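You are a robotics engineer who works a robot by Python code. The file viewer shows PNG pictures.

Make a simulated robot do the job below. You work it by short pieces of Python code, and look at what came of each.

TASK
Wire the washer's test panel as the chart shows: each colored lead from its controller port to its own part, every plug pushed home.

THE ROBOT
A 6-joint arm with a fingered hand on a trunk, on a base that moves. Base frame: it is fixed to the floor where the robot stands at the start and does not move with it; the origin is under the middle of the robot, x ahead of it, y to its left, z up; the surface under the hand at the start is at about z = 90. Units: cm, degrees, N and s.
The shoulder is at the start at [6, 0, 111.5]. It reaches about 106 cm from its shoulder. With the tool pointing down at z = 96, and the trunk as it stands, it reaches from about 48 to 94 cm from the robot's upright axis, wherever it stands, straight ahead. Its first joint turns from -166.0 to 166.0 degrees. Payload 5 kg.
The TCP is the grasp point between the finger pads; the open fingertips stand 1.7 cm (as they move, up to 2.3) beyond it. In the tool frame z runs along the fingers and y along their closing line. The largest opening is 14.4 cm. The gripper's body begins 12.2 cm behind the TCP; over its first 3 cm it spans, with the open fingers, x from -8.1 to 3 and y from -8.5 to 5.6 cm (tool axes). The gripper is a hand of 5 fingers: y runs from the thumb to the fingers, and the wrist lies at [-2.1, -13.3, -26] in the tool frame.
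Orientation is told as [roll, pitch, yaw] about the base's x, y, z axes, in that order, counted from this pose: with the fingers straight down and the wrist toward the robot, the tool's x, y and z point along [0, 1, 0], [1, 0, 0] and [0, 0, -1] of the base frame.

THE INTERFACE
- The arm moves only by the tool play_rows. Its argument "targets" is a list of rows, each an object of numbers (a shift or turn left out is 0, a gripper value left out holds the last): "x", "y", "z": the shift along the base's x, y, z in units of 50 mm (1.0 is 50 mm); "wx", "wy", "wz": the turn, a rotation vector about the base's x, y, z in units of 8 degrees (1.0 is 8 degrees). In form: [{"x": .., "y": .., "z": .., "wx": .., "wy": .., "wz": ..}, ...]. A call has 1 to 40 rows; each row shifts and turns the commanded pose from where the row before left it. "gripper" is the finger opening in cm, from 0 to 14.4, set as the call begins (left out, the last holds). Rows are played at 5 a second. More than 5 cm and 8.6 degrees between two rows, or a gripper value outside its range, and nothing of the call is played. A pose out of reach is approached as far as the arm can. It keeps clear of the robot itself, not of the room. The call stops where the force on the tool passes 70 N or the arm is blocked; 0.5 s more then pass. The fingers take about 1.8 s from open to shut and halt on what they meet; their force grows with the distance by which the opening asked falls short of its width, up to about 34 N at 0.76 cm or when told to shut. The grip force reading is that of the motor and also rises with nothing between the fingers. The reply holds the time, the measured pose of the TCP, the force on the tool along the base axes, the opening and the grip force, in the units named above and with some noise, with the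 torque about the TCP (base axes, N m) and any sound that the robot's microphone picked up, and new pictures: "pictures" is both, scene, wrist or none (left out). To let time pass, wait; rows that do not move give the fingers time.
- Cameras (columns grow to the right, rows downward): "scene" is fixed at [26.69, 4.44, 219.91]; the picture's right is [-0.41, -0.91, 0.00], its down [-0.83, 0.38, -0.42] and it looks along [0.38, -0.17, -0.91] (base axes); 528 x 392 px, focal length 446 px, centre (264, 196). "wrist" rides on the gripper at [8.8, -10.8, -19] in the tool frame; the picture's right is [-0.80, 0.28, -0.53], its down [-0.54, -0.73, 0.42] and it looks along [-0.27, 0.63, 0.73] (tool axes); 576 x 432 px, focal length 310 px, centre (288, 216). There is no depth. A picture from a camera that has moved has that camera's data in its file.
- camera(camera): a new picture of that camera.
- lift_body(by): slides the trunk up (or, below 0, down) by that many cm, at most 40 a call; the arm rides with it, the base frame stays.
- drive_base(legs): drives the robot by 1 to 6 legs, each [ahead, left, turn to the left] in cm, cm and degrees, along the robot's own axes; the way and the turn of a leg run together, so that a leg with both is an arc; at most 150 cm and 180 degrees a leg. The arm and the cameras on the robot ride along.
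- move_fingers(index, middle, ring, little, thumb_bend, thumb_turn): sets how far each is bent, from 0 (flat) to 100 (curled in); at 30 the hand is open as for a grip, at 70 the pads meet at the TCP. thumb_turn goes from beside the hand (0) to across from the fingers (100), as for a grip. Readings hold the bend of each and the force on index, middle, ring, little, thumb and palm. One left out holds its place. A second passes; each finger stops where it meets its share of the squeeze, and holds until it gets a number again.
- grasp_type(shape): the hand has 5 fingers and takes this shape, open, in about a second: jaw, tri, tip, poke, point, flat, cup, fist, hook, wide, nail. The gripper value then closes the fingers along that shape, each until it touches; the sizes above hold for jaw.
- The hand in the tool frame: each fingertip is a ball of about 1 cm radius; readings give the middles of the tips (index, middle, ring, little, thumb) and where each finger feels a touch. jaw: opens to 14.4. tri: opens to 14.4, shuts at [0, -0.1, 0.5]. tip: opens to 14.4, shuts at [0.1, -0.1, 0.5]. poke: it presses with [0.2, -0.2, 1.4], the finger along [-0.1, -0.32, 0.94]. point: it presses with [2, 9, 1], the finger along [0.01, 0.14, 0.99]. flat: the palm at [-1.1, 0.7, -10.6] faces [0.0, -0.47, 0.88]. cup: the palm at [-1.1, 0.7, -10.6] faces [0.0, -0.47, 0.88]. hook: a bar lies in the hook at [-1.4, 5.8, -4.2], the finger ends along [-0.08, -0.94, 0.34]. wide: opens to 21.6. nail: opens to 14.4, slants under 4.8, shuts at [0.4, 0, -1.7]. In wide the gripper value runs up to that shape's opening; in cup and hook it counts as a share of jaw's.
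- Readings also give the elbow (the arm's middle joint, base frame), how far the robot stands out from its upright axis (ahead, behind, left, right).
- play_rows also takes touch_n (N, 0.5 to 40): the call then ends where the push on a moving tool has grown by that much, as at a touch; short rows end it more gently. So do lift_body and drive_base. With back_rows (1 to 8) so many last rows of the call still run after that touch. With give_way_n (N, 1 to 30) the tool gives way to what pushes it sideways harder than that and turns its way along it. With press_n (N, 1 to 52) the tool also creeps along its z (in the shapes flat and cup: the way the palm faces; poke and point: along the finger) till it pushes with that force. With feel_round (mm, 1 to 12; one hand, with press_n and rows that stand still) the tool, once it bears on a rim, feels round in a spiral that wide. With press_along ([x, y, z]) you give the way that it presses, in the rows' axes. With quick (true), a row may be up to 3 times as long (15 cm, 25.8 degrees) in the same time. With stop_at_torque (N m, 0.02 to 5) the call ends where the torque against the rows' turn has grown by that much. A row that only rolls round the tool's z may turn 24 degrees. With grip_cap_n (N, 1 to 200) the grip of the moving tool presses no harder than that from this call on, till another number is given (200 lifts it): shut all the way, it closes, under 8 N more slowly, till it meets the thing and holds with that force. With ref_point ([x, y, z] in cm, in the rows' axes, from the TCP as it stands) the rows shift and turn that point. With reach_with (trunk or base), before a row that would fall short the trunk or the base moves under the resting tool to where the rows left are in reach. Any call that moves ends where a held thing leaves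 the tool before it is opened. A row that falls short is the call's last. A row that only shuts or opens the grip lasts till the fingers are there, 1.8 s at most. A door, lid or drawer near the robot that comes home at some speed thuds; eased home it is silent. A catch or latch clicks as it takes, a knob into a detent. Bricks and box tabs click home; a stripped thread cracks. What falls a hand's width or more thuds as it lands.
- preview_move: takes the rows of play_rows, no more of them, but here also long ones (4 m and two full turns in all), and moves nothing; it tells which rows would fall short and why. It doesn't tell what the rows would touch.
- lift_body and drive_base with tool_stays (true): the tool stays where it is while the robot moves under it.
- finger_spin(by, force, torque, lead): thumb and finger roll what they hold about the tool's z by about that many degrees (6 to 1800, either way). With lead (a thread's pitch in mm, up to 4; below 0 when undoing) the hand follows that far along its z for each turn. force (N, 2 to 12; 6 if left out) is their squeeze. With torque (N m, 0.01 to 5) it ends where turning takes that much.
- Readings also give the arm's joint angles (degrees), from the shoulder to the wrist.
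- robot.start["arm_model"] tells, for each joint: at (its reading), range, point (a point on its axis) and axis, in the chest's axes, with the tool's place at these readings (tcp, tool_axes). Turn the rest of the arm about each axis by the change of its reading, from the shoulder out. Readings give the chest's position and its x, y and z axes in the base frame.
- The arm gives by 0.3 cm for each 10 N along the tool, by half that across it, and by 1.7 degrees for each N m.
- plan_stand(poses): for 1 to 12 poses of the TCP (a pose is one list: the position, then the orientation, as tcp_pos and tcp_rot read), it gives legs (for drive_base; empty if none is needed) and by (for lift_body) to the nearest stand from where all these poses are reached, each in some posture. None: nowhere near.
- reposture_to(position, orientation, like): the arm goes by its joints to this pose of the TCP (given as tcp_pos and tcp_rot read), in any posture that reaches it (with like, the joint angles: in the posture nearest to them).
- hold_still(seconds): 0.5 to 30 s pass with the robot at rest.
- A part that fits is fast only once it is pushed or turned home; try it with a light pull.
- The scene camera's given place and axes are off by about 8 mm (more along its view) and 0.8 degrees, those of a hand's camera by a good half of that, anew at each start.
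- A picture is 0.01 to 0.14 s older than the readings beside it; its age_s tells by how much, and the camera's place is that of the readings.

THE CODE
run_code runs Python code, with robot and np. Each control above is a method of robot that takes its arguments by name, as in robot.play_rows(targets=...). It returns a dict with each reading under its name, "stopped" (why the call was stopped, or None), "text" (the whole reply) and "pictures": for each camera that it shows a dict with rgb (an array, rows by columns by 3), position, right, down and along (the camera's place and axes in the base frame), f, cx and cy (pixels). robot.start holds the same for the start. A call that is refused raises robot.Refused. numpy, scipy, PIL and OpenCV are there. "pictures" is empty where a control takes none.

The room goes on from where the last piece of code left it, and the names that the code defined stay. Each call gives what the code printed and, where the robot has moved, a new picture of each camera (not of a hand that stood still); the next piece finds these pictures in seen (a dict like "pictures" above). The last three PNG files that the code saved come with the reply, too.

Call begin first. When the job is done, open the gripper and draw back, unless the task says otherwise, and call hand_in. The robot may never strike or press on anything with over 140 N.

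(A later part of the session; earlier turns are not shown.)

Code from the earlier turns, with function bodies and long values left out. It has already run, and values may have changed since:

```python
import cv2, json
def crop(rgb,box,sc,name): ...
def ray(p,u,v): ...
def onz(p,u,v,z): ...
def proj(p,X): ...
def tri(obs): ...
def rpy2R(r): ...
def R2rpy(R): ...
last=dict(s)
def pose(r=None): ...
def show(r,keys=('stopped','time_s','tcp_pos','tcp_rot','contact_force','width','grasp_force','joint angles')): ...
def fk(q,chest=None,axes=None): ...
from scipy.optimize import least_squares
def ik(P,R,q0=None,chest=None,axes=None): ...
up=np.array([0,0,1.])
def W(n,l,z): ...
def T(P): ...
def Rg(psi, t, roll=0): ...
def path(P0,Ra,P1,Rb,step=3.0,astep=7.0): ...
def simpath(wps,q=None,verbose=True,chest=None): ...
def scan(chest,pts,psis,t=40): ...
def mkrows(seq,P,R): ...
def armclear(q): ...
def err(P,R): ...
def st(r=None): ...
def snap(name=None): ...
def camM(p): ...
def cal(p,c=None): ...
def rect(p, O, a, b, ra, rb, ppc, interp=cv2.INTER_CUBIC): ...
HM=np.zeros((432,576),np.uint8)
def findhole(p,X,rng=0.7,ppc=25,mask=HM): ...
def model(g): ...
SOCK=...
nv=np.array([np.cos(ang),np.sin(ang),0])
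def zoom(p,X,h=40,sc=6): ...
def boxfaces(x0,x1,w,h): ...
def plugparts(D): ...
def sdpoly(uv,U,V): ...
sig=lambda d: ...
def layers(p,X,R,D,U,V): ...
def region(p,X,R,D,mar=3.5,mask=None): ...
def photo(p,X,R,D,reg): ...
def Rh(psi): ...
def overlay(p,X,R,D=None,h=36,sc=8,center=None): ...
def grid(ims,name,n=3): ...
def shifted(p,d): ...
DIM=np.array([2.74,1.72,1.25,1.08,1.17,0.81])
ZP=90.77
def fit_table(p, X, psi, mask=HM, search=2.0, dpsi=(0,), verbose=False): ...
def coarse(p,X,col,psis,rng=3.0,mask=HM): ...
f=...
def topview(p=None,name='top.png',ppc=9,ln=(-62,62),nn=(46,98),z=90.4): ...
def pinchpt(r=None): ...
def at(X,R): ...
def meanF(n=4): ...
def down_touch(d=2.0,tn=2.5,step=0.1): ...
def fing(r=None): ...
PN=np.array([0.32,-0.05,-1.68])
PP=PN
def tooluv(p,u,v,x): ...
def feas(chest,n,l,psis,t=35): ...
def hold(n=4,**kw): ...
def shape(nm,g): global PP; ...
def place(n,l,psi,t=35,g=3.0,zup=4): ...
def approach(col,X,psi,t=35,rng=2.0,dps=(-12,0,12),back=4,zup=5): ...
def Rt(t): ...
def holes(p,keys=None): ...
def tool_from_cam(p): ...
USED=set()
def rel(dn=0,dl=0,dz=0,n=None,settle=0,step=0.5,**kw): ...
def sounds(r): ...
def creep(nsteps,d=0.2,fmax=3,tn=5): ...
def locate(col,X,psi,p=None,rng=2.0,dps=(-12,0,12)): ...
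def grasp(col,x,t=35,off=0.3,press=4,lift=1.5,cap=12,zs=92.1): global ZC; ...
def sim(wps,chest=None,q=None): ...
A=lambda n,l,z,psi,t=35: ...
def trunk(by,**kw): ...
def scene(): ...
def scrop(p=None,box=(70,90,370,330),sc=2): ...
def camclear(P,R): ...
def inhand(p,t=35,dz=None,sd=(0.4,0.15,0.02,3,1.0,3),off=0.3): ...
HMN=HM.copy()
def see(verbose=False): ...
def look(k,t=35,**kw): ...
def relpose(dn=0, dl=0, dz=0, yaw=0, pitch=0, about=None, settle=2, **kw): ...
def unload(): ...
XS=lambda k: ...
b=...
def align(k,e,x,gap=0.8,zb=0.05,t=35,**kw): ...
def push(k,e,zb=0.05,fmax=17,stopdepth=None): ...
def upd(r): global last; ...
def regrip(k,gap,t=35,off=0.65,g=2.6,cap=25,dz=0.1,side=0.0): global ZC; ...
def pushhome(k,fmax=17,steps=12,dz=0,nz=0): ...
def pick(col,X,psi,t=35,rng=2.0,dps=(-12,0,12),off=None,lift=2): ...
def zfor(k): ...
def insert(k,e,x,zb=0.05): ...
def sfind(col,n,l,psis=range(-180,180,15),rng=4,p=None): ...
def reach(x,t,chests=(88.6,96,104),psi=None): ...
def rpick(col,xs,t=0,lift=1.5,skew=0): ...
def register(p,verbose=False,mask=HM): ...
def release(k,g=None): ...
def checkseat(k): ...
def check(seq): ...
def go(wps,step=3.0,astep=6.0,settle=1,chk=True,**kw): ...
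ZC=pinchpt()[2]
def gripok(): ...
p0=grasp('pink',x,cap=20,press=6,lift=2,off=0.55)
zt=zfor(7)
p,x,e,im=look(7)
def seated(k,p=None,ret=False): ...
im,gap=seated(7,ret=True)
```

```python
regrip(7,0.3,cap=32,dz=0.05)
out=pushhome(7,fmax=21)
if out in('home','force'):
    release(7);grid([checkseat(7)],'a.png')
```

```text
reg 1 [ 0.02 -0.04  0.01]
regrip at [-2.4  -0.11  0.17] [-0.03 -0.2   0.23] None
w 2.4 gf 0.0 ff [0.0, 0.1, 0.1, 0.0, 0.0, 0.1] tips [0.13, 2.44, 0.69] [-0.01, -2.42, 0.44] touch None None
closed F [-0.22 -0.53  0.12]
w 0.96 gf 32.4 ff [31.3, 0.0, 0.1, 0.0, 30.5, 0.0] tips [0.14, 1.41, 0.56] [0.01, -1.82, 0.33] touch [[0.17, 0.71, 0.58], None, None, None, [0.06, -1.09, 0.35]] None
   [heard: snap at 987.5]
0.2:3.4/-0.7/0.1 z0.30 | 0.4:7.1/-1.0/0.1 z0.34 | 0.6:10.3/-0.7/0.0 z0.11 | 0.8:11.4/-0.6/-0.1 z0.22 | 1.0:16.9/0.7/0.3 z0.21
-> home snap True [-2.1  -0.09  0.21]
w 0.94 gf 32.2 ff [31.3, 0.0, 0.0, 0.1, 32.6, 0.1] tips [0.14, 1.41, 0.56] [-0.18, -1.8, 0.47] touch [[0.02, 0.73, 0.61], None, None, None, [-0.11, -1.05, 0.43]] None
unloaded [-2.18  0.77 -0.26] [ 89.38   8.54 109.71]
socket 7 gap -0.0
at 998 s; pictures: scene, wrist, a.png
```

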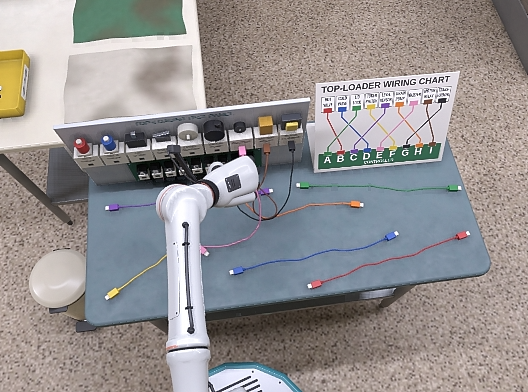

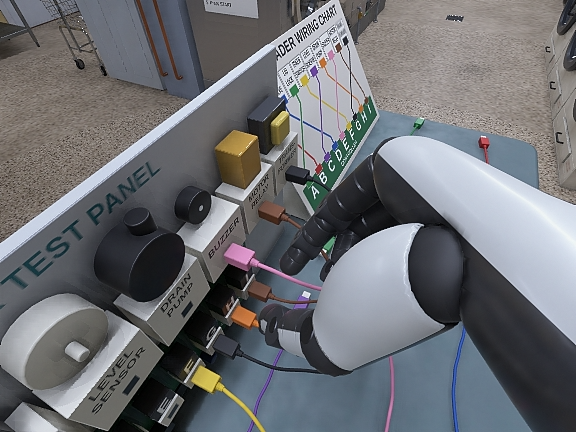

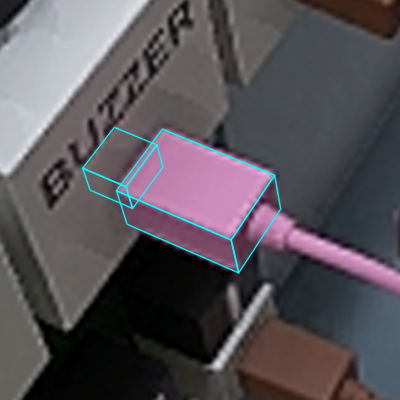

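```python
go([A(74,24,116,20),A(70,28,104,40,25)],gripper=2.5)
def pmap(p,x,name='b.png'):
    Rp=Rh(x[2]);im=rect(p,W(x[0],x[1],90.35),-Rp[:,1],-Rp[:,0],(-6,6),(-6,6),33.4)[:400,:400].copy()
    for a in range(-6,6):
        for b in range(-6,6): cv2.circle(im,(int((a+6)*33.4),int((b+6)*33.4)),1 if (a,b)!=(0,0) else 3,(255,255,0),-1)
    return im
go(A(66,21,97,40,20),settle=2)
x,rm,sc_,p=locate('pink',W(69,23.5,ZP),-140);print(x,rm,sc_);grid([overlay(p,W(x[0],x[1],ZP),Rh(x[2]),h=40,sc=5),pmap(p,x)],'a.png')
sim([A(x[0],x[1],91.3,40,20),A(68,26,93,0,20),A(67,29,92,-45,20)])
```

```text
[  69.2    23.96 -135.98] 0.6514958914495542 439.24872
[69.2  23.96 91.3 ] q [ 11.  -9. 128. -51.  36.  84.] err 0.0 m5 36 jump 5
[68. 26. 93.] q [ -5.   2. 114. -68.  81. 113.] err 0.0 m5 40 jump 6
[67. 29. 92.] q [ -7.  23.  88. -71. 123. 126.] err 0.0 m5 85 jump 4
at 1003 s; pictures: scene, wrist, a.png
```

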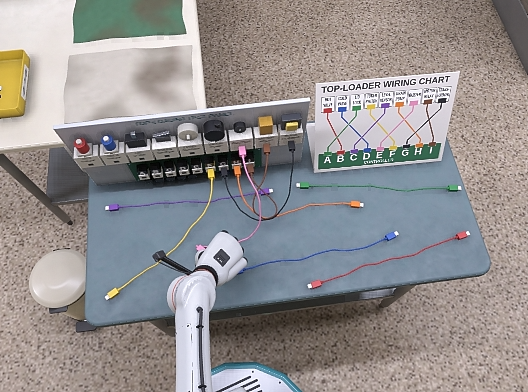

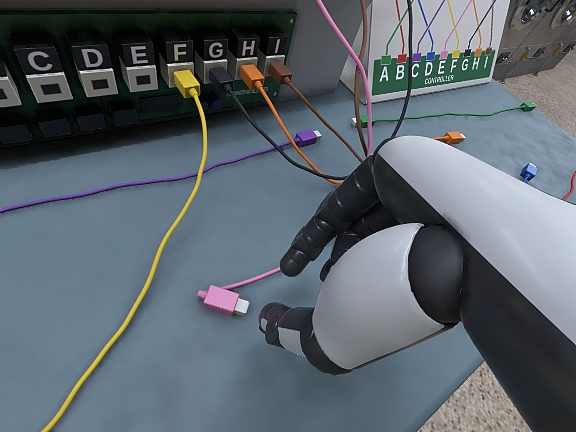

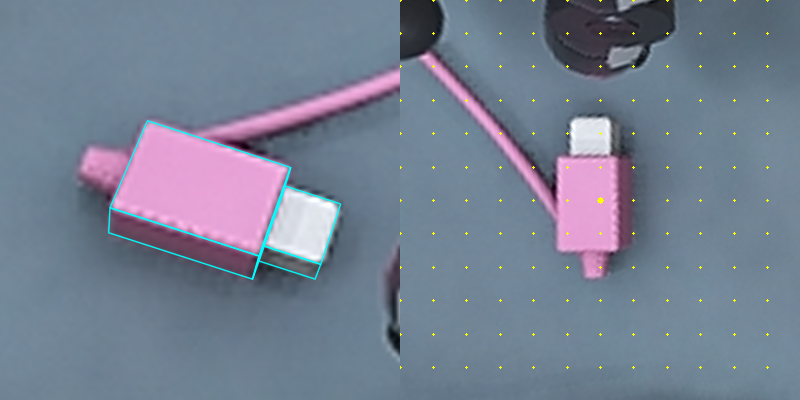

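```python
Xg=W(x[0],x[1],0)+Rh(x[2])[:,0]*0.55;R=Rg(x[2]+180-15,20)
go(at(Xg+up*94,R),step=2);go(at(Xg+up*92.2,R),step=.6,settle=2,touch_n=5)
down_touch(1.4,3);print(T(pinchpt()))
hold(10,gripper=0,grip_cap_n=12,press_n=4,press_along=[0,0,-1]);print(T(pinchpt()));fing()
rel(0,0,0.9,settle=1);fing()
go([A(68,26,92.5,-10,20),A(67,28,92.4,-52,20)],step=1,astep=4);fing()
place(67,28,-52,t=20,g=3.0,zup=5)
go([A(68,26,101,0,30),A(68,24,101,60,35)],step=2,astep=5)
go(A(66,24,98,100,35),settle=2)
x,rm,sc_,p=locate('pink',W(67.3,27.6,ZP),128,dps=range(-45,46,15));print(x,rm,sc_);grid([overlay(p,W(x[0],x[1],ZP),Rh(x[2]),h=40,sc=5),pmap(p,x)],'a.png')
```

```text
[68.83 23.61 91.5 ]
[68.87 23.61 91.45]
w 1.22 gf 12.5 ff [10.7, 0.0, 0.0, 0.1, 12.3, 0.1] tips [0.11, 1.61, 0.54] [0.12, -1.85, 0.4] touch [[-0.08, 0.92, 0.58], None, None, None, [0.24, -0.99, 0.57]] None
w 1.21 gf 11.9 ff [11.2, 0.0, 0.0, 0.0, 11.2, 0.0] tips [0.11, 1.61, 0.54] [0.12, -1.85, 0.4] touch [[-0.16, 0.91, 0.58], None, None, None, [0.28, -1.01, 0.59]] None
w 1.21 gf 11.8 ff [11.1, 0.0, 0.0, 0.0, 11.2, 0.0] tips [0.11, 1.61, 0.54] [0.12, -1.85, 0.4] touch [[-0.15, 0.93, 0.62], None, None, None, [0.22, -0.99, 0.57]] None
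placed at [66.94 27.88 91.48] True
[ 67.51  27.27 140.72] 0.6117025538033491 443.14227
at 1033 s; pictures: scene, wrist, a.png
```

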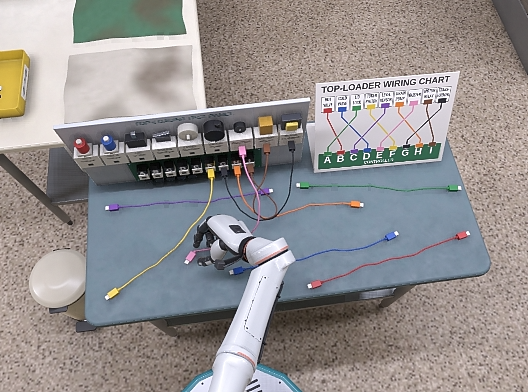

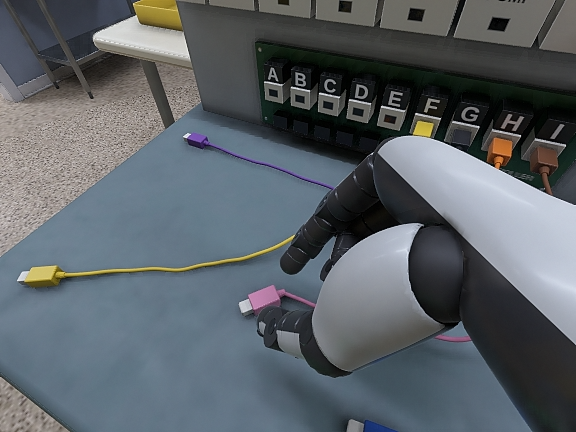

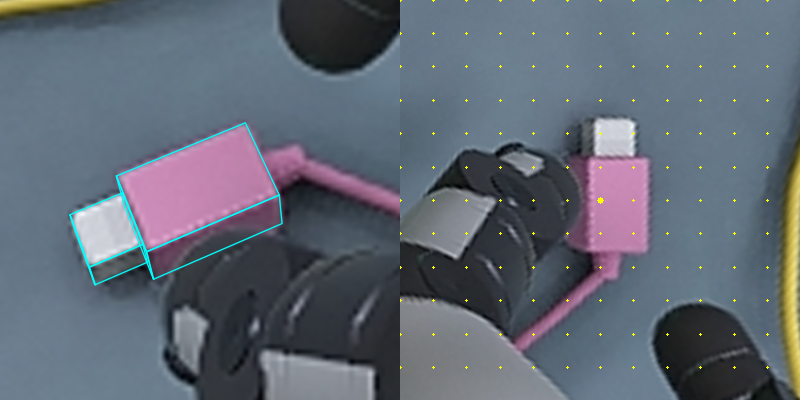

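```python
hold(3,gripper=3.0)
go(at(W(x[0],x[1],96),Rg(x[2],35)),step=1.5,astep=5,touch_n=8)
p0=grasp('pink',x,cap=12,press=5,lift=2,off=0.5);print(inhand(p0,dz=ZP-ZC)[0],gripok())
zt=zfor('E')
go([A(69,28,98,100),A(72,27,100,45),A(76,24,100,10),A(80,22.6,zt,0),A(85,22.6,zt,0)],step=1.5,astep=4,settle=3);st();fing()
p,x,e,im=look('E');grid([im],'a.png')
```

```text
touch z 91.43 closed z 91.42 [ 0.04 -0.11]
w 0.85 gf 12.3 ff [13.2, 0.0, 0.1, 0.0, 15.9, 0.0] tips [0.22, 1.29, 0.57] [0.09, -1.99, 0.55] touch [[0.2, 0.66, 0.59], None, None, None, [-0.13, -1.33, 0.77]] None
w 0.0 gf 0.1 ff [0.1, 0.1, 0.1, 0.1, 0.0, 0.0] tips [0.23, 0.89, 0.64] [0.04, -1.27, 0.41] touch None stopped in row 6: the held thing left the tool; the commanded pose is now the measured one
Traceback (most recent call last):
  File "code96", line 4, in <module>
    p0=grasp('pink',x,cap=12,press=5,lift=2,off=0.5);print(inhand(p0,dz=ZP-ZC)[0],gripok())
  File "code41", line 13, in grasp
    if last['width']<0.9: raise RuntimeError('no plug')
                          ^^^^^^^^^^^^^^^^^^^^^^^^^^^^^
RuntimeError: no plug
at 1047 s; pictures: scene, wrist
```

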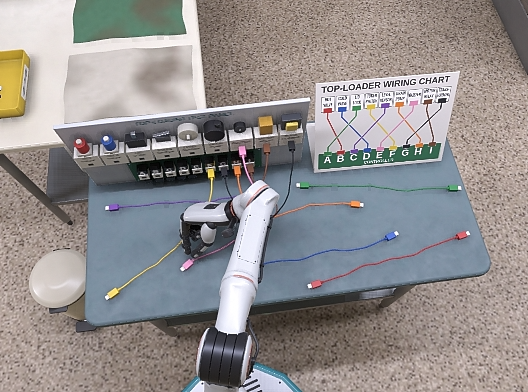

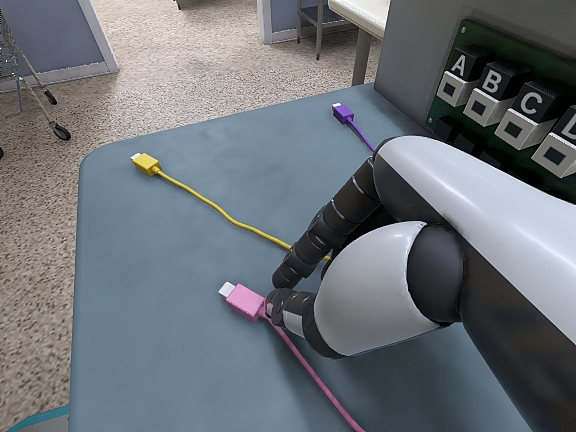

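```python
def grasp(col,x,t=35,off=0.3,press=4,lift=1.5,cap=12,zs=92.1,recheck=True):
    global ZC
    x=np.array(x,float)
    for it in range(3):
        psi=x[2];h=Rh(psi)[:,0];R=Rg(psi,t);Xg=W(x[0],x[1],0)-off*h
        if it==0: go(at(Xg+up*93.6,R),settle=1,touch_n=8)
        go(at(Xg+up*zs,R),settle=2,step=.6,touch_n=5)
        if not recheck: break
        p=cal(snap());p=tool_from_cam(p);m=np.zeros((432,576),np.uint8)
        m[:,312:]=1
        if PP is PN: cv2.circle(m,(287,312),19,1,-1);cv2.circle(m,(305,250),17,1,-1);m[312:]=1
        else: cv2.circle(m,(272,323),19,1,-1);cv2.circle(m,(292,260),16,1,-1);m[314:,270:]=1
        b=coarse(p,W(x[0],x[1],ZP),col,[psi-8,psi,psi+8],1.5,mask=m);f=fit_table(p,b[1],b[2],mask=m)
        xn=f[0].copy();xn[:2]+=T(pinchpt()-(p['P']+p['R']@PP))[:2]
        d=(W(xn[0],xn[1],0)-off*h-pinchpt())@Rh(psi);print('recheck',d[:2],round(xn[2]-psi,1),round(f[1],2),round(b[0]))
        if np.abs(d[:2]).max()<0.25 and abs(xn[2]-psi)<5: break
        if b[0]<150 or it==2: raise RuntimeError('recheck failed')
        x=xn
    down_touch(1.4,3);z1=pinchpt()[2]
    if z1>(91.45 if PP is PN else 91.7): fing();raise RuntimeError(f'touched high {z1:.2f}')
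    hold(8,gripper=0,grip_cap_n=cap,press_n=press,press_along=[0,0,-1]);z2=pinchpt()[2];print('touch z',round(z1,2),'closed z',round(z2,2),'w',last['width'])
    p0=see();ZC=z2
    rel(0,0,lift,step=.5,settle=2);fing()
    if last['finger forces'][0]<2: raise RuntimeError('no plug')
    return p0
rel(0,0,2,gripper=3.0,settle=4)
x,rm,sc_,p=locate('pink',W(64.5,30,ZP),130,dps=range(-30,31,10),rng=3);print(x,rm,sc_)
p0=grasp('pink',x,cap=12,press=5,lift=2,off=0.45);print(inhand(p0,dz=ZP-ZC)[0],gripok())
grid([zoom(p0,p0['P']+p0['R']@PP,45,5)],'a.png')
```

```text
[ 65.22  28.24 126.13] 0.6278996837152055 447.39832
recheck [-0.03  0.09] 0.1 0.62 432
touch z 91.32 closed z 91.18 w 1.45
w 1.57 gf 5.4 ff [5.1, 0.0, 0.0, 0.1, 5.1, 0.0] tips [0.11, 1.64, 0.45] [0.01, -1.81, 0.42] touch [[0.07, 0.94, 0.53], None, None, None, [0.07, -0.95, 0.44]] None
[ 0.36 -0.   -0.41  1.79  0.3   1.06] (True, array([0.08, 0.02]))
at 1059 s; pictures: scene, wrist, a.png
```

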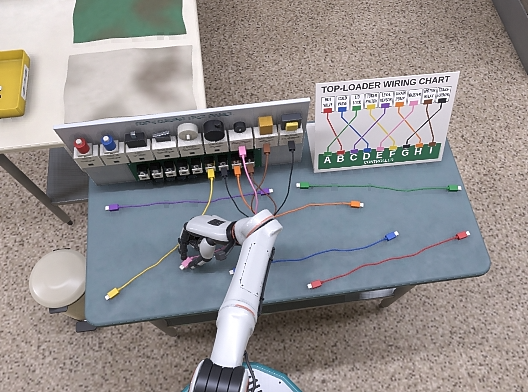

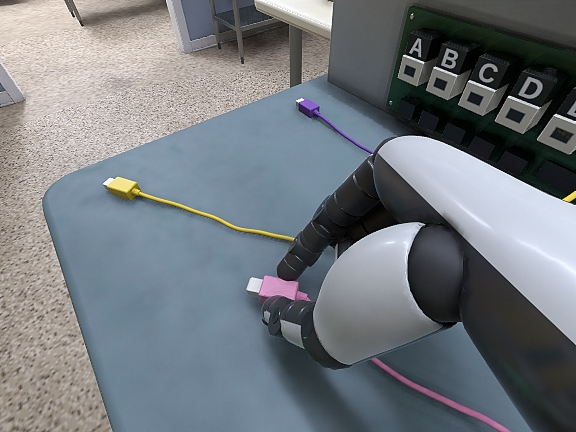

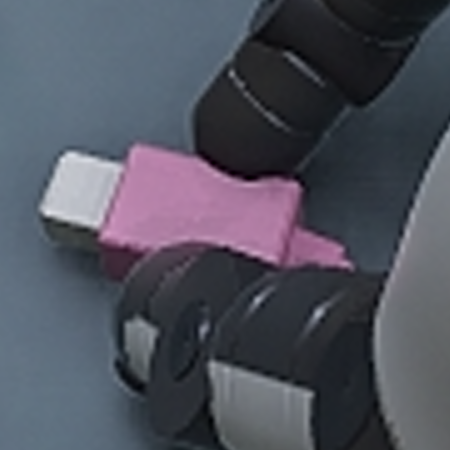

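```python
zt=zfor('E')
go([A(67,28,97,100),A(69,27,100,50),A(72,25,100,10),A(78,22.6,zt,0),A(85,22.6,zt,0)],step=1.5,astep=4,settle=3);st();fing()
p,x,e,im=look('E');grid([im],'a.png')
```

```text
t 1068.4 TCP [84.7  22.78 99.48] F [ 0.09  0.03 -0.19] w 1.36 gf 5.3 q [  3.  16.  94. -72.  70. 120.] stop None
w 1.36 gf 5.3 ff [4.6, 0.0, 0.0, 0.0, 4.4, 0.0] tips [0.04, 1.63, 0.58] [0.03, -1.82, 0.45] touch [[0.11, 0.76, 0.61], None, None, None, [0.01, -0.89, 0.48]] None
reg 6 [-0.08  0.06  0.09]
inhand [ 0.38 -0.   -0.49  0.45  0.08  1.64] | nose-sock [-3.51  0.23  0.03] | axis [ 1.76 -0.14] | cam-read [ 0.07 -0.11 -0.03] | ff 4.4 4.3
at 1069 s; pictures: scene, wrist, a.png
```

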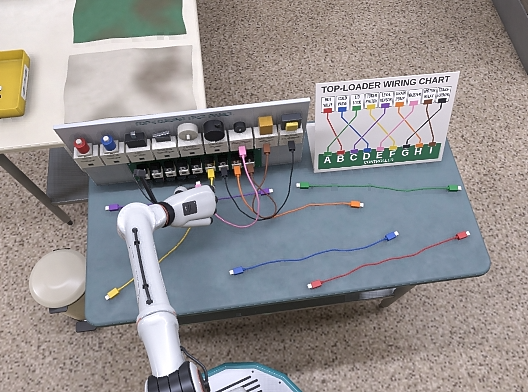

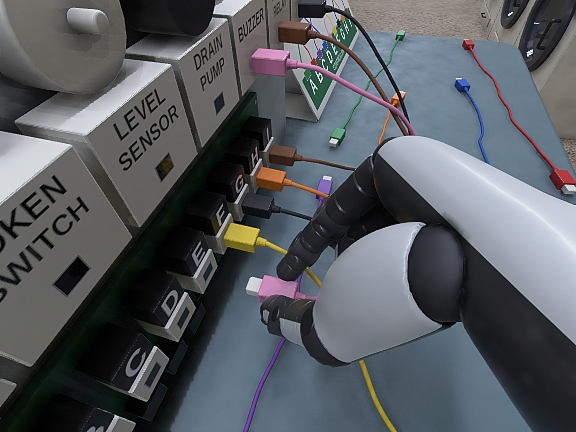

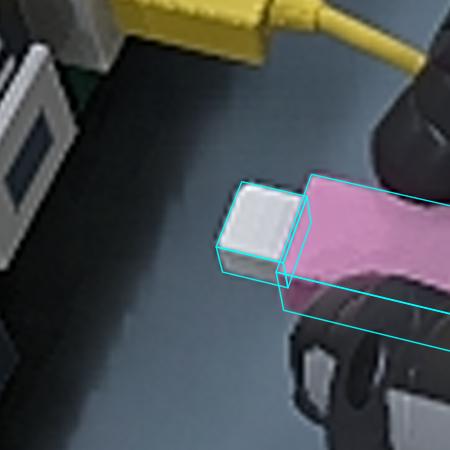

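```python
def insert(k,e,x,zb=0.05):
    p,x,e,im=align(k,e,x,zb=zb);ims=[im[25:425,25:425]]
    out=push(k,e,zb=zb,stopdepth=0.65)
    if out=='partial':
        hold(3,grip_cap_n=26,gripper=0)
        out=pushhome(k,steps=8,fmax=19.5)
    if out=='home':
        release(k);ims.append(checkseat(k))
    else:
        p=see();ims.append(zoom(p,SOCK[k]-nv*1.5,40,5))
    grid(ims,'a.png');return out
out=insert('E',e,x)
if out=='home': go([A(76,34,108,20)],gripper=3.0);topview();
```

```text
reg 6 [-0.05 -0.02  0.09]
inhand [ 0.38 -0.   -0.49 -1.22  0.07  1.57] | nose-sock [-0.84 -0.01  0.07] | axis [ 0.16 -0.04] | cam-read [-0.03  0.05  0.15] | ff 4.3 4.4
-0.1:0.5/0.6/0.2 | 0.1:0.8/-0.2/0.2 | 0.3:2.5/0.3/0.8 | 0.5:5.3/-0.2/1.1 | 0.7:5.8/-0.3/2.7
-> partial snap False [89.09 22.66 99.2 ]
w 1.44 gf 11.7 ff [11.5, 0.0, 0.0, 0.0, 10.3, 0.1] tips [0.1, 1.48, 0.55] [-0.05, -1.77, 0.44] touch [[-0.02, 0.83, 0.58], None, None, None, [-0.24, -0.97, 0.57]] None
0.2:-0.4/0.0/0.1 z0.51 | 0.4:0.1/-0.0/-0.0 z0.57 | 0.6:-0.4/0.1/0.2 z0.53 | 0.8:-0.5/-0.1/-0.1 z0.57 | 1.0:-0.1/-0.3/-0.0 z0.49 | 1.2:0.2/0.4/0.1 z0.44 | 1.4:5.7/1.0/0.3 z0.45 | 1.6:10.6/0.8/0.6 z0.46
-> None snap False [-1.23 -0.17  0.46]
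w 0.0 gf 25.9 ff [0.0, 0.0, 0.0, 0.0, 0.0, 0.0] tips [0.23, 0.7, 0.53] [0.06, -0.67, 0.4] touch None None
at 1085 s; pictures: scene, wrist, a.png
```

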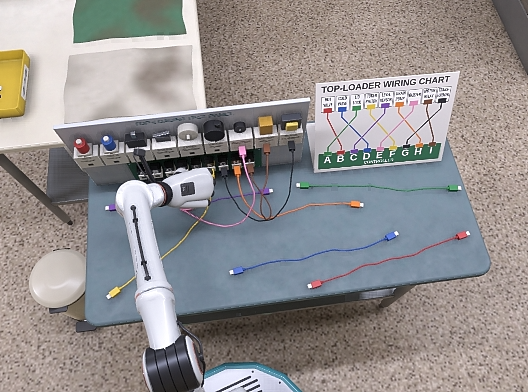

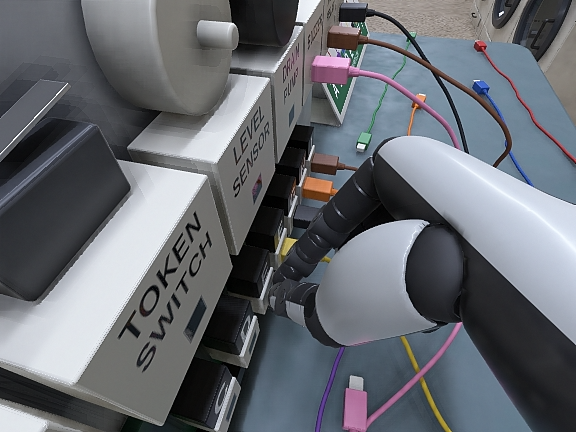

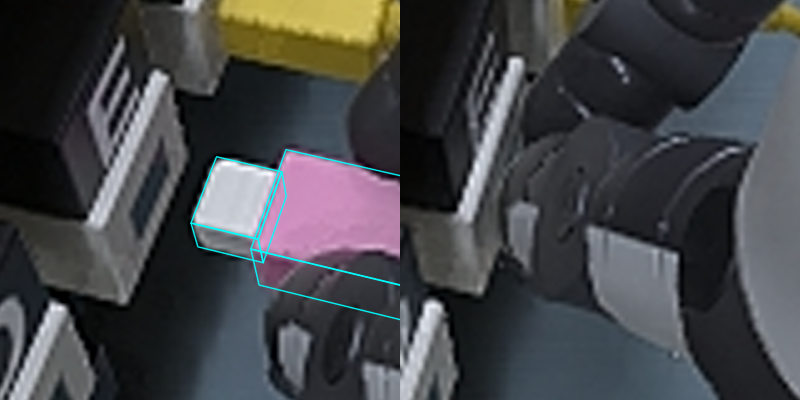

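```python
rel(-2,0,0,step=.7);rel(-3,1,3,step=1.2,gripper=2.5)
go([A(77,32,104,40,20),A(79,36,100,90,-12)],step=2,astep=5,settle=2)
xs=sfind('pink',83,27,rng=4)
x,rm,sc_,p=locate('pink',W(xs[0],xs[1],ZP),xs[2],dps=(-15,0,15));print(x,rm,sc_);grid([overlay(p,W(x[0],x[1],ZP),Rh(x[2]),h=40,sc=5),pmap(p,x)],'a.png');topview();
```

```text
pink scene [ 83.22  27.27 -85.92] rms 0.86 score 510
[ 83.58  27.89 -98.94] 1.2658096808685189 61.5842
at 1093 s; pictures: scene, wrist, a.png, top.png
```

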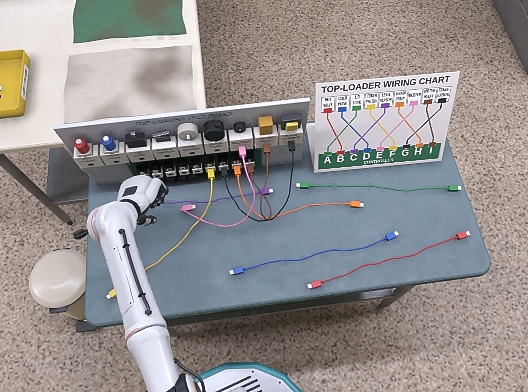

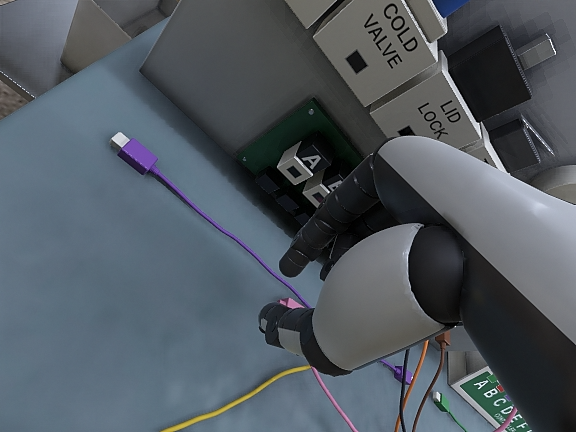

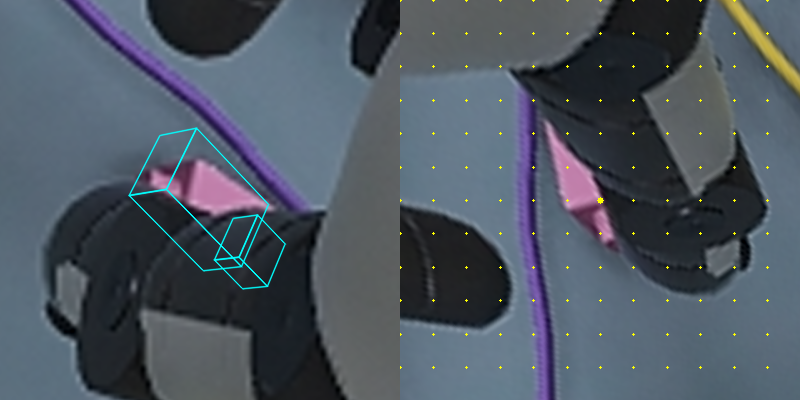

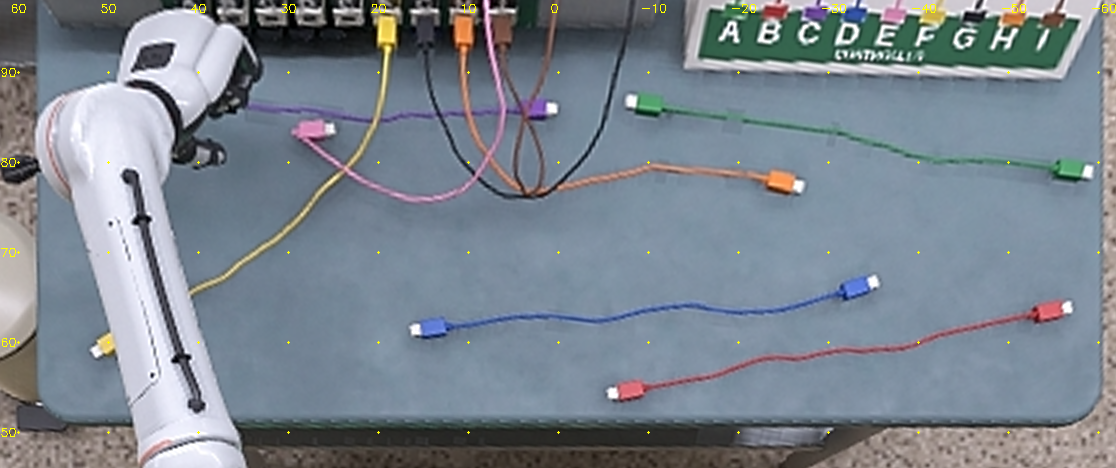

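```python
go([A(76,34,102,50,20),A(77,30,98,10,35)],step=2,astep=5,settle=2)
x,rm,sc_,p=locate('pink',W(83.2,27.3,ZP),-86,dps=(-15,0,15));print(x,rm,sc_);grid([overlay(p,W(x[0],x[1],ZP),Rh(x[2]),h=40,sc=5),pmap(p,x)],'a.png')
sim([A(76,34,102,50,20),A(78,34,100,100,-10),A(82,28,96,120,-25),A(83.2,27,91.3,120,-25),A(74,38,93,120,-25),A(70,42,92,170,-25)])
```

```text
[ 83.27  27.38 -85.91] 0.8084987339472337 469.28165
[ 76.  34. 102.] q [  2.  -2. 105. -42.  50.  63.] err 0.0 m5 50 jump 7
[ 78.  34. 100.] q [  4.   7.  94. -27.  49.  -6.] err 0.0 m5 47 jump 5
[82. 28. 96.] q [  9.  10.  99. -17.  32. -34.] err 0.0 m5 32 jump 5
[83.2 27.  91.3] q [ 11.  14. 101. -15.  25. -33.] err 0.0 m5 25 jump 2
[74. 38. 93.] q [ -5.   3. 112. -39.  31.  -2.] err 0.0 m5 25 jump 4
[70. 42. 92.] q [   7.    1.  116.   36.   44. -123.] err 0.0 m5 24 jump 12
at 1098 s; pictures: scene, wrist, a.png
```

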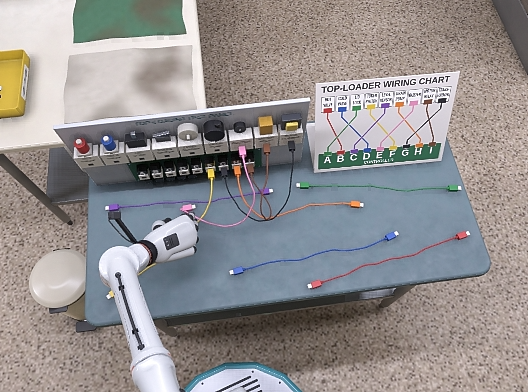

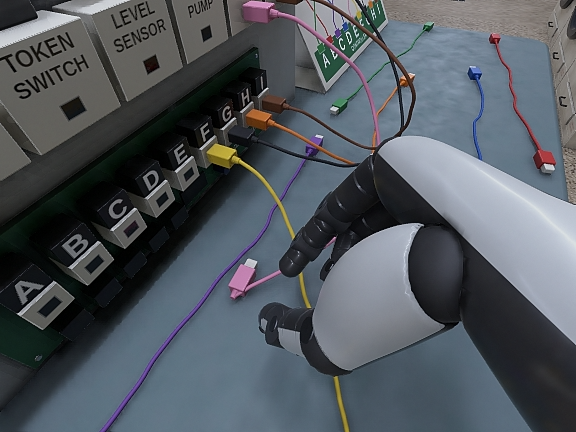

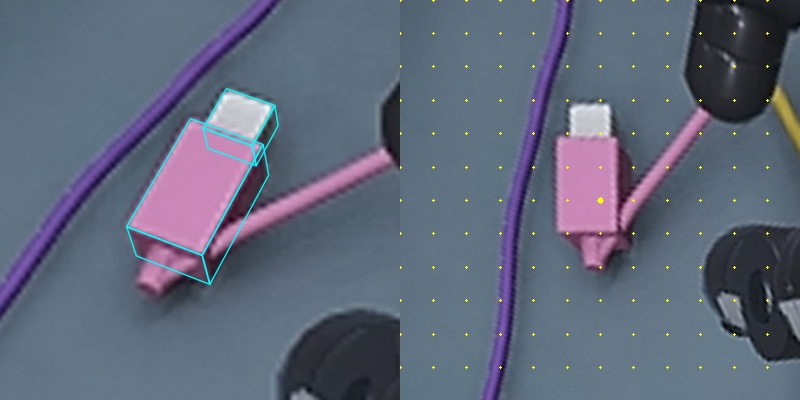

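```python
Xg=W(x[0],x[1],0)+Rh(x[2])[:,0]*0.45;R=Rg(120,-25)
go([A(76,34,102,50,20),A(78,34,100,100,-10),at(Xg+W(-2,2,97),R)],step=2,astep=5)
go(at(Xg+up*93.5,R),step=1,touch_n=5);go(at(Xg+up*92.2,R),step=.6,settle=2,touch_n=5)
down_touch(1.4,3);print(T(pinchpt()-Xg));fing()
hold(10,gripper=0,grip_cap_n=10,press_n=5,press_along=[0,0,-1]);print(T(pinchpt()-Xg));fing()
p=see();ims=[zoom(p,pinchpt(),40,5)]
rel(0,0,0.8,settle=1);fing();assert last['finger forces'][0]>2
go([A(80,32,92.3,130,-25),A(77,36,92.3,165,-25)],step=1,astep=4);fing()
place(77,36,165,t=-25,g=3.0,zup=6)
go([A(72,38,101,110,-10),A(70,40,101,50,25),A(70,40,98,5,35)],step=2,astep=5,settle=2)
x,rm,sc_,p=locate('pink',W(77,36,ZP),-20,dps=range(-60,61,15));print(x,rm,sc_);grid(ims+[overlay(p,W(x[0],x[1],ZP),Rh(x[2]),h=40,sc=5),pmap(p,x)],'a.png')
```

```text
[ 0.25 -0.01 91.44]
w 2.5 gf 0.1 ff [0.0, 0.1, 0.0, 0.0, 0.1, 0.0] tips [-0.01, 2.21, 0.62] [0.04, -2.39, 0.35] touch None stopped in row 10: the force on the tool changed by as much as was asked; the commanded pose now lies on the row's line, as far along as the tool got
[ 0.13  0.05 91.28]
w 1.44 gf 9.8 ff [11.0, 0.0, 0.0, 0.0, 10.7, 0.1] tips [0.15, 1.53, 0.44] [-0.01, -1.92, 0.33] touch [[0.18, 0.84, 0.53], None, None, None, [-0.08, -1.06, 0.46]] None
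w 1.44 gf 9.9 ff [9.9, 0.0, 0.0, 0.0, 9.7, 0.1] tips [0.22, 1.56, 0.63] [-0.06, -1.93, 0.41] touch [[0.21, 0.85, 0.5], None, None, None, [-0.12, -0.94, 0.52]] None
w 1.44 gf 10.2 ff [9.5, 0.0, 0.1, 0.0, 9.4, 0.0] tips [0.07, 1.5, 0.51] [-0.06, -1.93, 0.41] touch [[0.19, 0.85, 0.49], None, None, None, [-0.06, -1.01, 0.59]] None
placed at [77.17 35.96 91.38] False
[ 76.29  36.38 -16.73] 0.6896602437495903 449.43805
at 1134 s; pictures: scene, wrist, a.png
```

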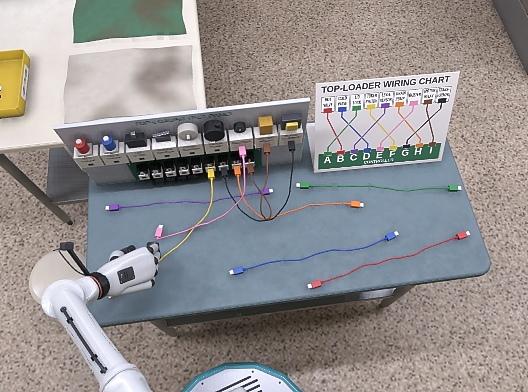

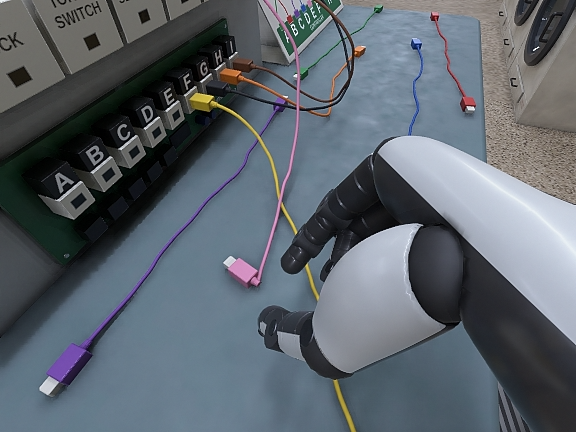

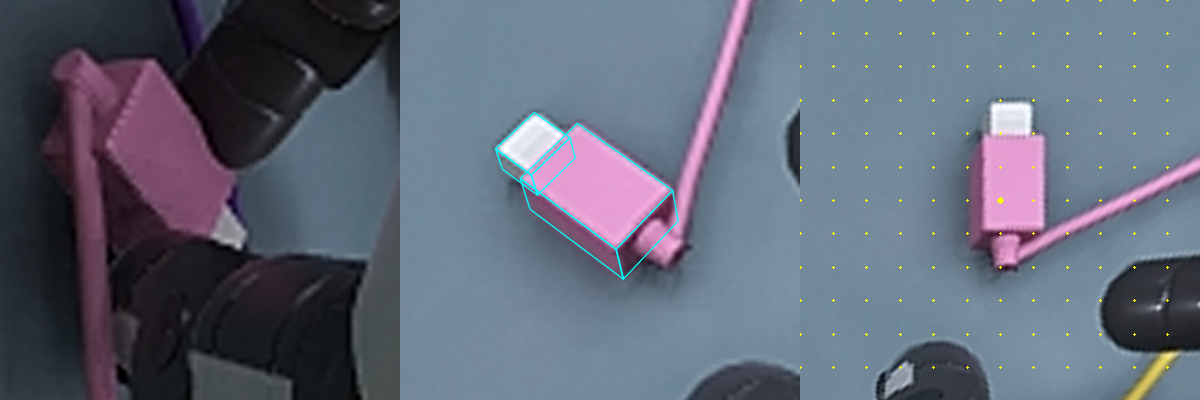

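```python
xa=sfind('blue',61.6,14.3,range(80,116,5),rng=2)
go(at(W(x[0],x[1],96)-Rh(x[2])[:,0]*2,Rg(x[2],35)),step=1.5,astep=5)
p0=grasp('pink',x,cap=12,press=5,lift=2,off=0.45);x0=inhand(p0,dz=-0.5)[0];print(x0,gripok())
go([A(70,30,97,20),A(66,20,97,70),at(W(xa[0],xa[1],96)-Rh(xa[2])[:,0]*5,Rg(xa[2],35))],step=1.5,astep=4,settle=2);fing()
p=see();m=HM.copy();m[270:305,240:300]=1
b=coarse(p,W(xa[0],xa[1],ZP),'blue',[xa[2]],1.5,mask=m);f=fit_table(p,b[1],b[2],mask=m);print(f,b[0])
x1,X1,R1=inhand(p,dz=-0.6);print(x1)
grid([overlay(p,W(f[0][0],f[0][1],ZP),Rh(f[0][2]),h=40,sc=5),overlay(p,X1,R1,h=40,sc=5)],'a.png')
```

```text
blue scene [61.43 13.93 98.07] rms 0.51 score 230
recheck [ 0.06 -0.  ] 0.3 0.71 509
touch z 91.52 closed z 91.47 w 1.15
w 1.17 gf 11.9 ff [11.1, 0.1, 0.1, 0.0, 10.9, 0.1] tips [0.17, 1.6, 0.65] [-0.25, -1.82, 0.38] touch [[0.18, 0.94, 0.67], None, None, None, [-0.45, -1.01, 0.45]] None
[ 0.19  0.02 -0.49  1.61 -0.23 -8.77] (True, array([0.02, 0.07]))
Traceback (most recent call last):
  File "code103", line 5, in <module>
    go([A(70,30,97,20),A(66,20,97,70),at(W(xa[0],xa[1],96)-Rh(xa[2])[:,0]*5,Rg(xa[2],35))],step=1.5,astep=4,settle=2);fing()
    ~~^^^^^^^^^^^^^^^^^^^^^^^^^^^^^^^^^^^^^^^^^^^^^^^^^^^^^^^^^^^^^^^^^^^^^^^^^^^^^^^^^^^^^^^^^^^^^^^^^^^^^^^^^^^^^^^
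  File "code81", line 22, in go
    raise RuntimeError('STOPPED '+r['stopped'])
RuntimeError: STOPPED stopped in row 24: the held thing left the tool; the commanded pose is now the measured one
at 1151 s; pictures: scene, wrist
```

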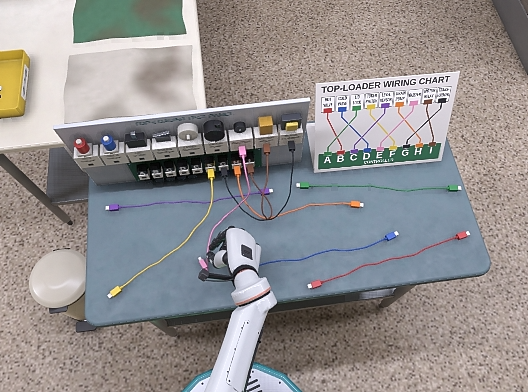

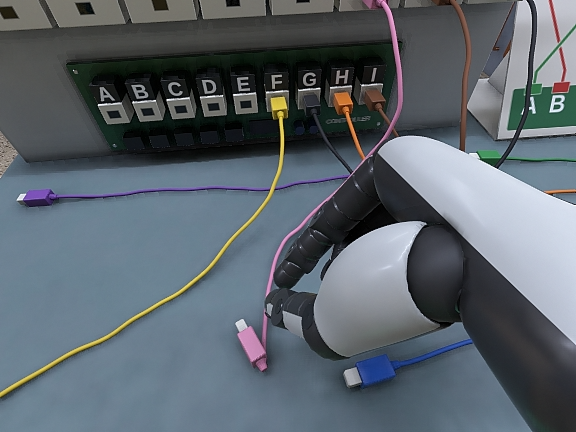

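```python
rel(0,0,3,gripper=2.6,settle=3)
go(A(62,21,97,50,35),step=2,astep=5,settle=2)
xs=sfind('pink',65,24.5,rng=4)
x,rm,sc_,p=locate('pink',W(xs[0],xs[1],ZP),xs[2],dps=(-15,0,15));print(x,rm,sc_);grid([overlay(p,W(x[0],x[1],ZP),Rh(x[2]),h=40,sc=5),zoom(p,W(x[0],x[1],ZP),40,5),pmap(p,x)],'a.png')
```

```text
Traceback (most recent call last):
  File "code104", line 3, in <module>
    go(A(62,21,97,50,35),step=2,astep=5,settle=2)
    ~~^^^^^^^^^^^^^^^^^^^^^^^^^^^^^^^^^^^^^^^^^^^
  File "code81", line 16, in go
    if c['err']>0.3 or c['clear']<8 or c['jump']>35 or c['cam']<3.2 or c['q2']<min(-26,last['joint angles'][1]-0.5): raise RuntimeError(f'path check failed {c}')
                                                                                                                     ^^^^^^^^^^^^^^^^^^^^^^^^^^^^^^^^^^^^^^^^^^^^
RuntimeError: path check failed {'err': 0.0, 'clear': 23.2, 'jump': 13, 'm5': 25, 'q2': -29, 'cam': 37.8, 'q': array([ 32., -29., 141.,  22.,  25.,   8.])}
at 1154 s; pictures: scene, wrist
```

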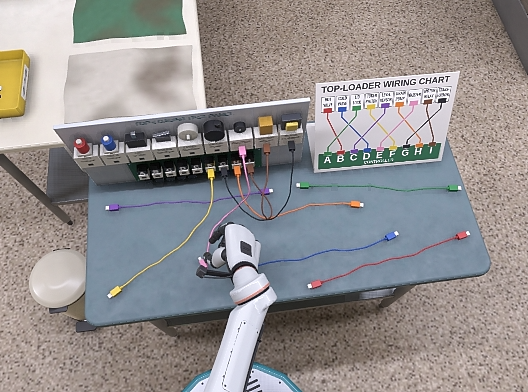

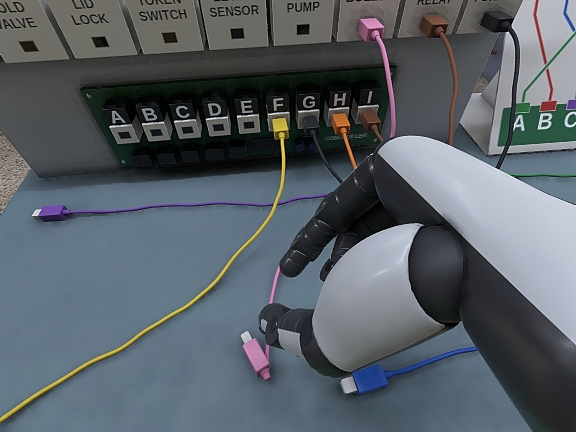

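```python
go(A(62,17,98,85,35),step=2,astep=5,settle=2)
x,rm,sc_,p=locate('pink',W(66,24.5,ZP),20,dps=(-30,-15,0,15,30),rng=3);print(x,rm,sc_);grid([overlay(p,W(x[0],x[1],ZP),Rh(x[2]),h=40,sc=5),zoom(p,W(x[0],x[1],ZP),40,5),pmap(p,x)],'a.png')
```

```text
[64.76 23.92 26.77] 1.0552223690901912 432.75885
at 1156 s; pictures: scene, wrist, a.png
```

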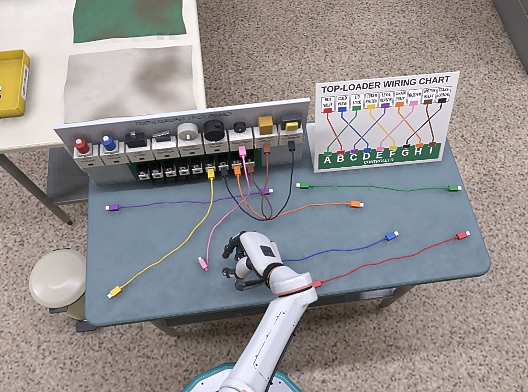

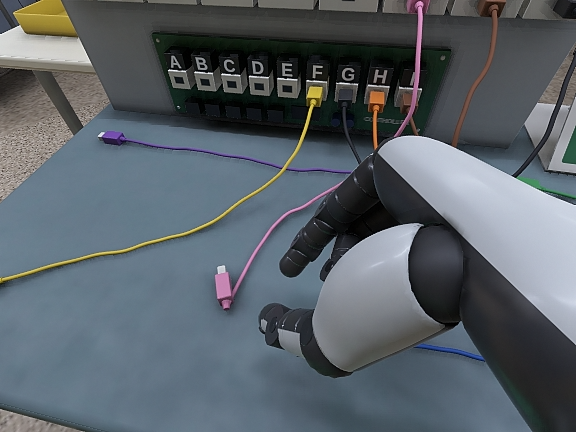

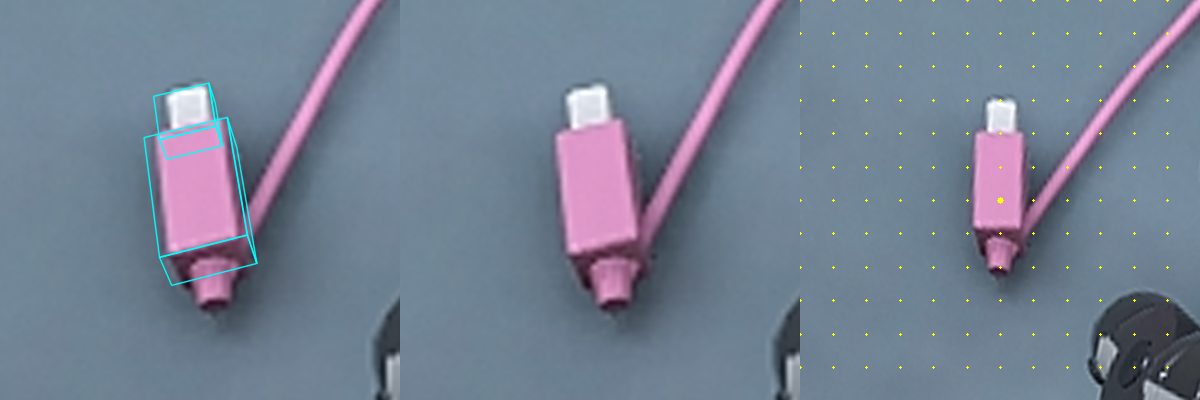

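```python
DS=DIM[[0,2,1,3,5,4]];xx=np.array([64.7,23.9,27.])
for it in range(2):
    rg=region(p,W(xx[0],xx[1],91.0),Rh(xx[2]),DS,4,HM)
    oo=least_squares(lambda d:photo(p,W(xx[0]+d[0]-1,xx[1]+d[1]-1,91.0),Rh(xx[2]+(d[2]-1)*20),DS,rg),np.ones(3),diff_step=0.01,max_nfev=15);xx=xx+(oo.x-1)*[1,1,20]
print(xx,np.sqrt(np.mean(oo.fun**2)))
R=Rg(xx[2],15);Xg=W(xx[0],xx[1],0)+Rh(xx[2])[:,0]*0.3
go([A(66,21,98,60,15),at(Xg+up*95,R)],step=1.5,astep=4,gripper=2.2)
go(at(Xg+up*92.2,R),step=.6,settle=2,touch_n=5);down_touch(1.4,3);print(T(pinchpt()-Xg))
hold(8,gripper=0,grip_cap_n=10,press_n=3,press_along=[0,0,-1]);print(T(pinchpt()-Xg));fing()
rel(0,0,0.6,settle=1);fing();assert last['finger forces'][0]>2
p=see();ims=[zoom(p,pinchpt(),40,5)]
go([A(65,26,92,70,15),A(63.5,28,92,120,15)],step=1,astep=4);fing()
down_touch(1.2,2.5);print(T(pinchpt()));hold(5,gripper=4.5)
p=see();ims.append(zoom(p,pinchpt(),40,5));grid(ims,'a.png')
```

```text
[64.56 23.74 24.85] 0.7424013949659916
[ 0.13  0.03 91.33]
[ 0.09  0.02 91.34]
w 0.63 gf 9.5 ff [10.6, 0.0, 0.1, 0.1, 12.0, 0.0] tips [0.11, 1.33, 0.63] [-0.08, -1.52, 0.4] touch [[0.05, 0.7, 0.55], None, None, None, [-0.17, -0.85, 0.69]] None
w 0.6 gf 4.1 ff [5.8, 0.1, 0.0, 0.0, 5.9, 0.0] tips [0.11, 1.33, 0.63] [-0.08, -1.52, 0.4] touch [[0.09, 0.71, 0.64], None, None, None, [0.01, -0.68, 0.5]] None
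w 0.31 gf 4.2 ff [7.3, 0.0, 0.0, 0.0, 7.3, 0.0] tips [0.15, 1.38, 0.67] [-0.15, -1.71, 0.46] touch [[0.08, 0.58, 0.67], None, None, None, [-0.01, -0.8, 0.47]] None
[63.32 27.9  91.41]
at 1179 s; pictures: scene, wrist, a.png
```

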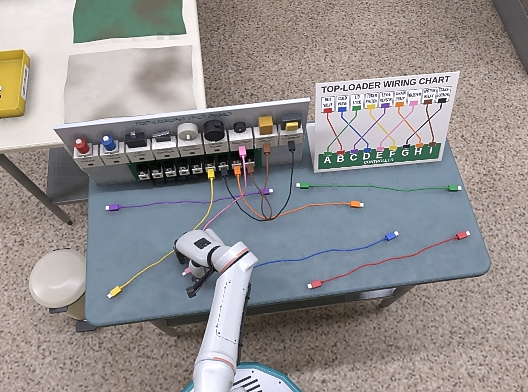

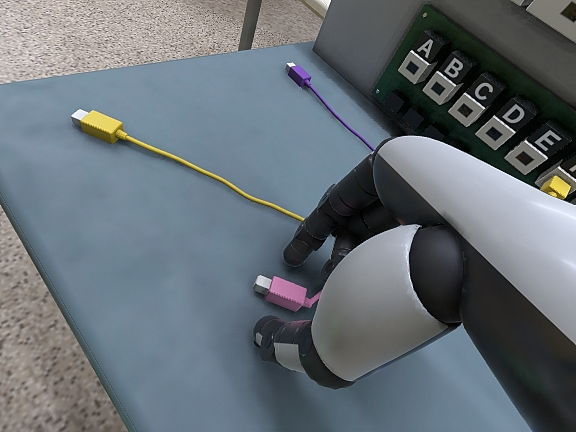

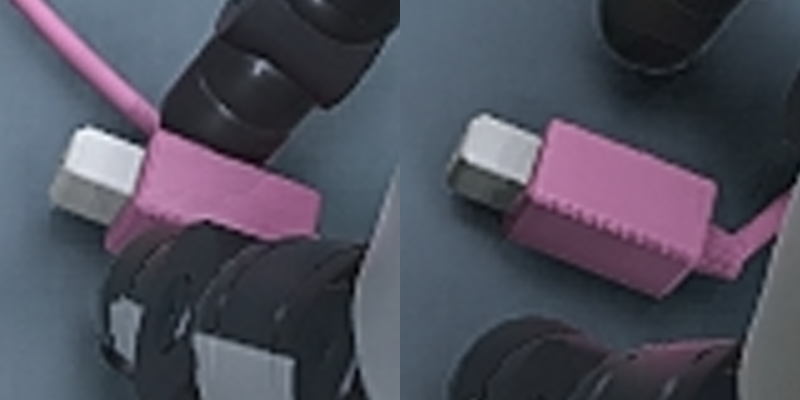

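```python
hl=T(Rh(120)[:,1]);hf=T(Rh(120)[:,0])
rel(-0.4*hf[0],-0.4*hf[1],0.65,settle=1)
rel(hl[0]*3.0,hl[1]*3.0,0,step=.3,settle=2,touch_n=5);print(last['stopped'])
p=see();ims=[zoom(p,pinchpt(),40,5)]
rel(0,0,4,step=1,gripper=3.0)
x,im=approach('pink',W(62,27,ZP),120,rng=3,dps=range(-30,31,15));grid(ims+[im,pmap(see(),x)],'a.png')
```

```text
None
pink at [ 62.72  27.67 114.  ] rms 0.99 score 391
at 1187 s; pictures: scene, wrist, a.png
```

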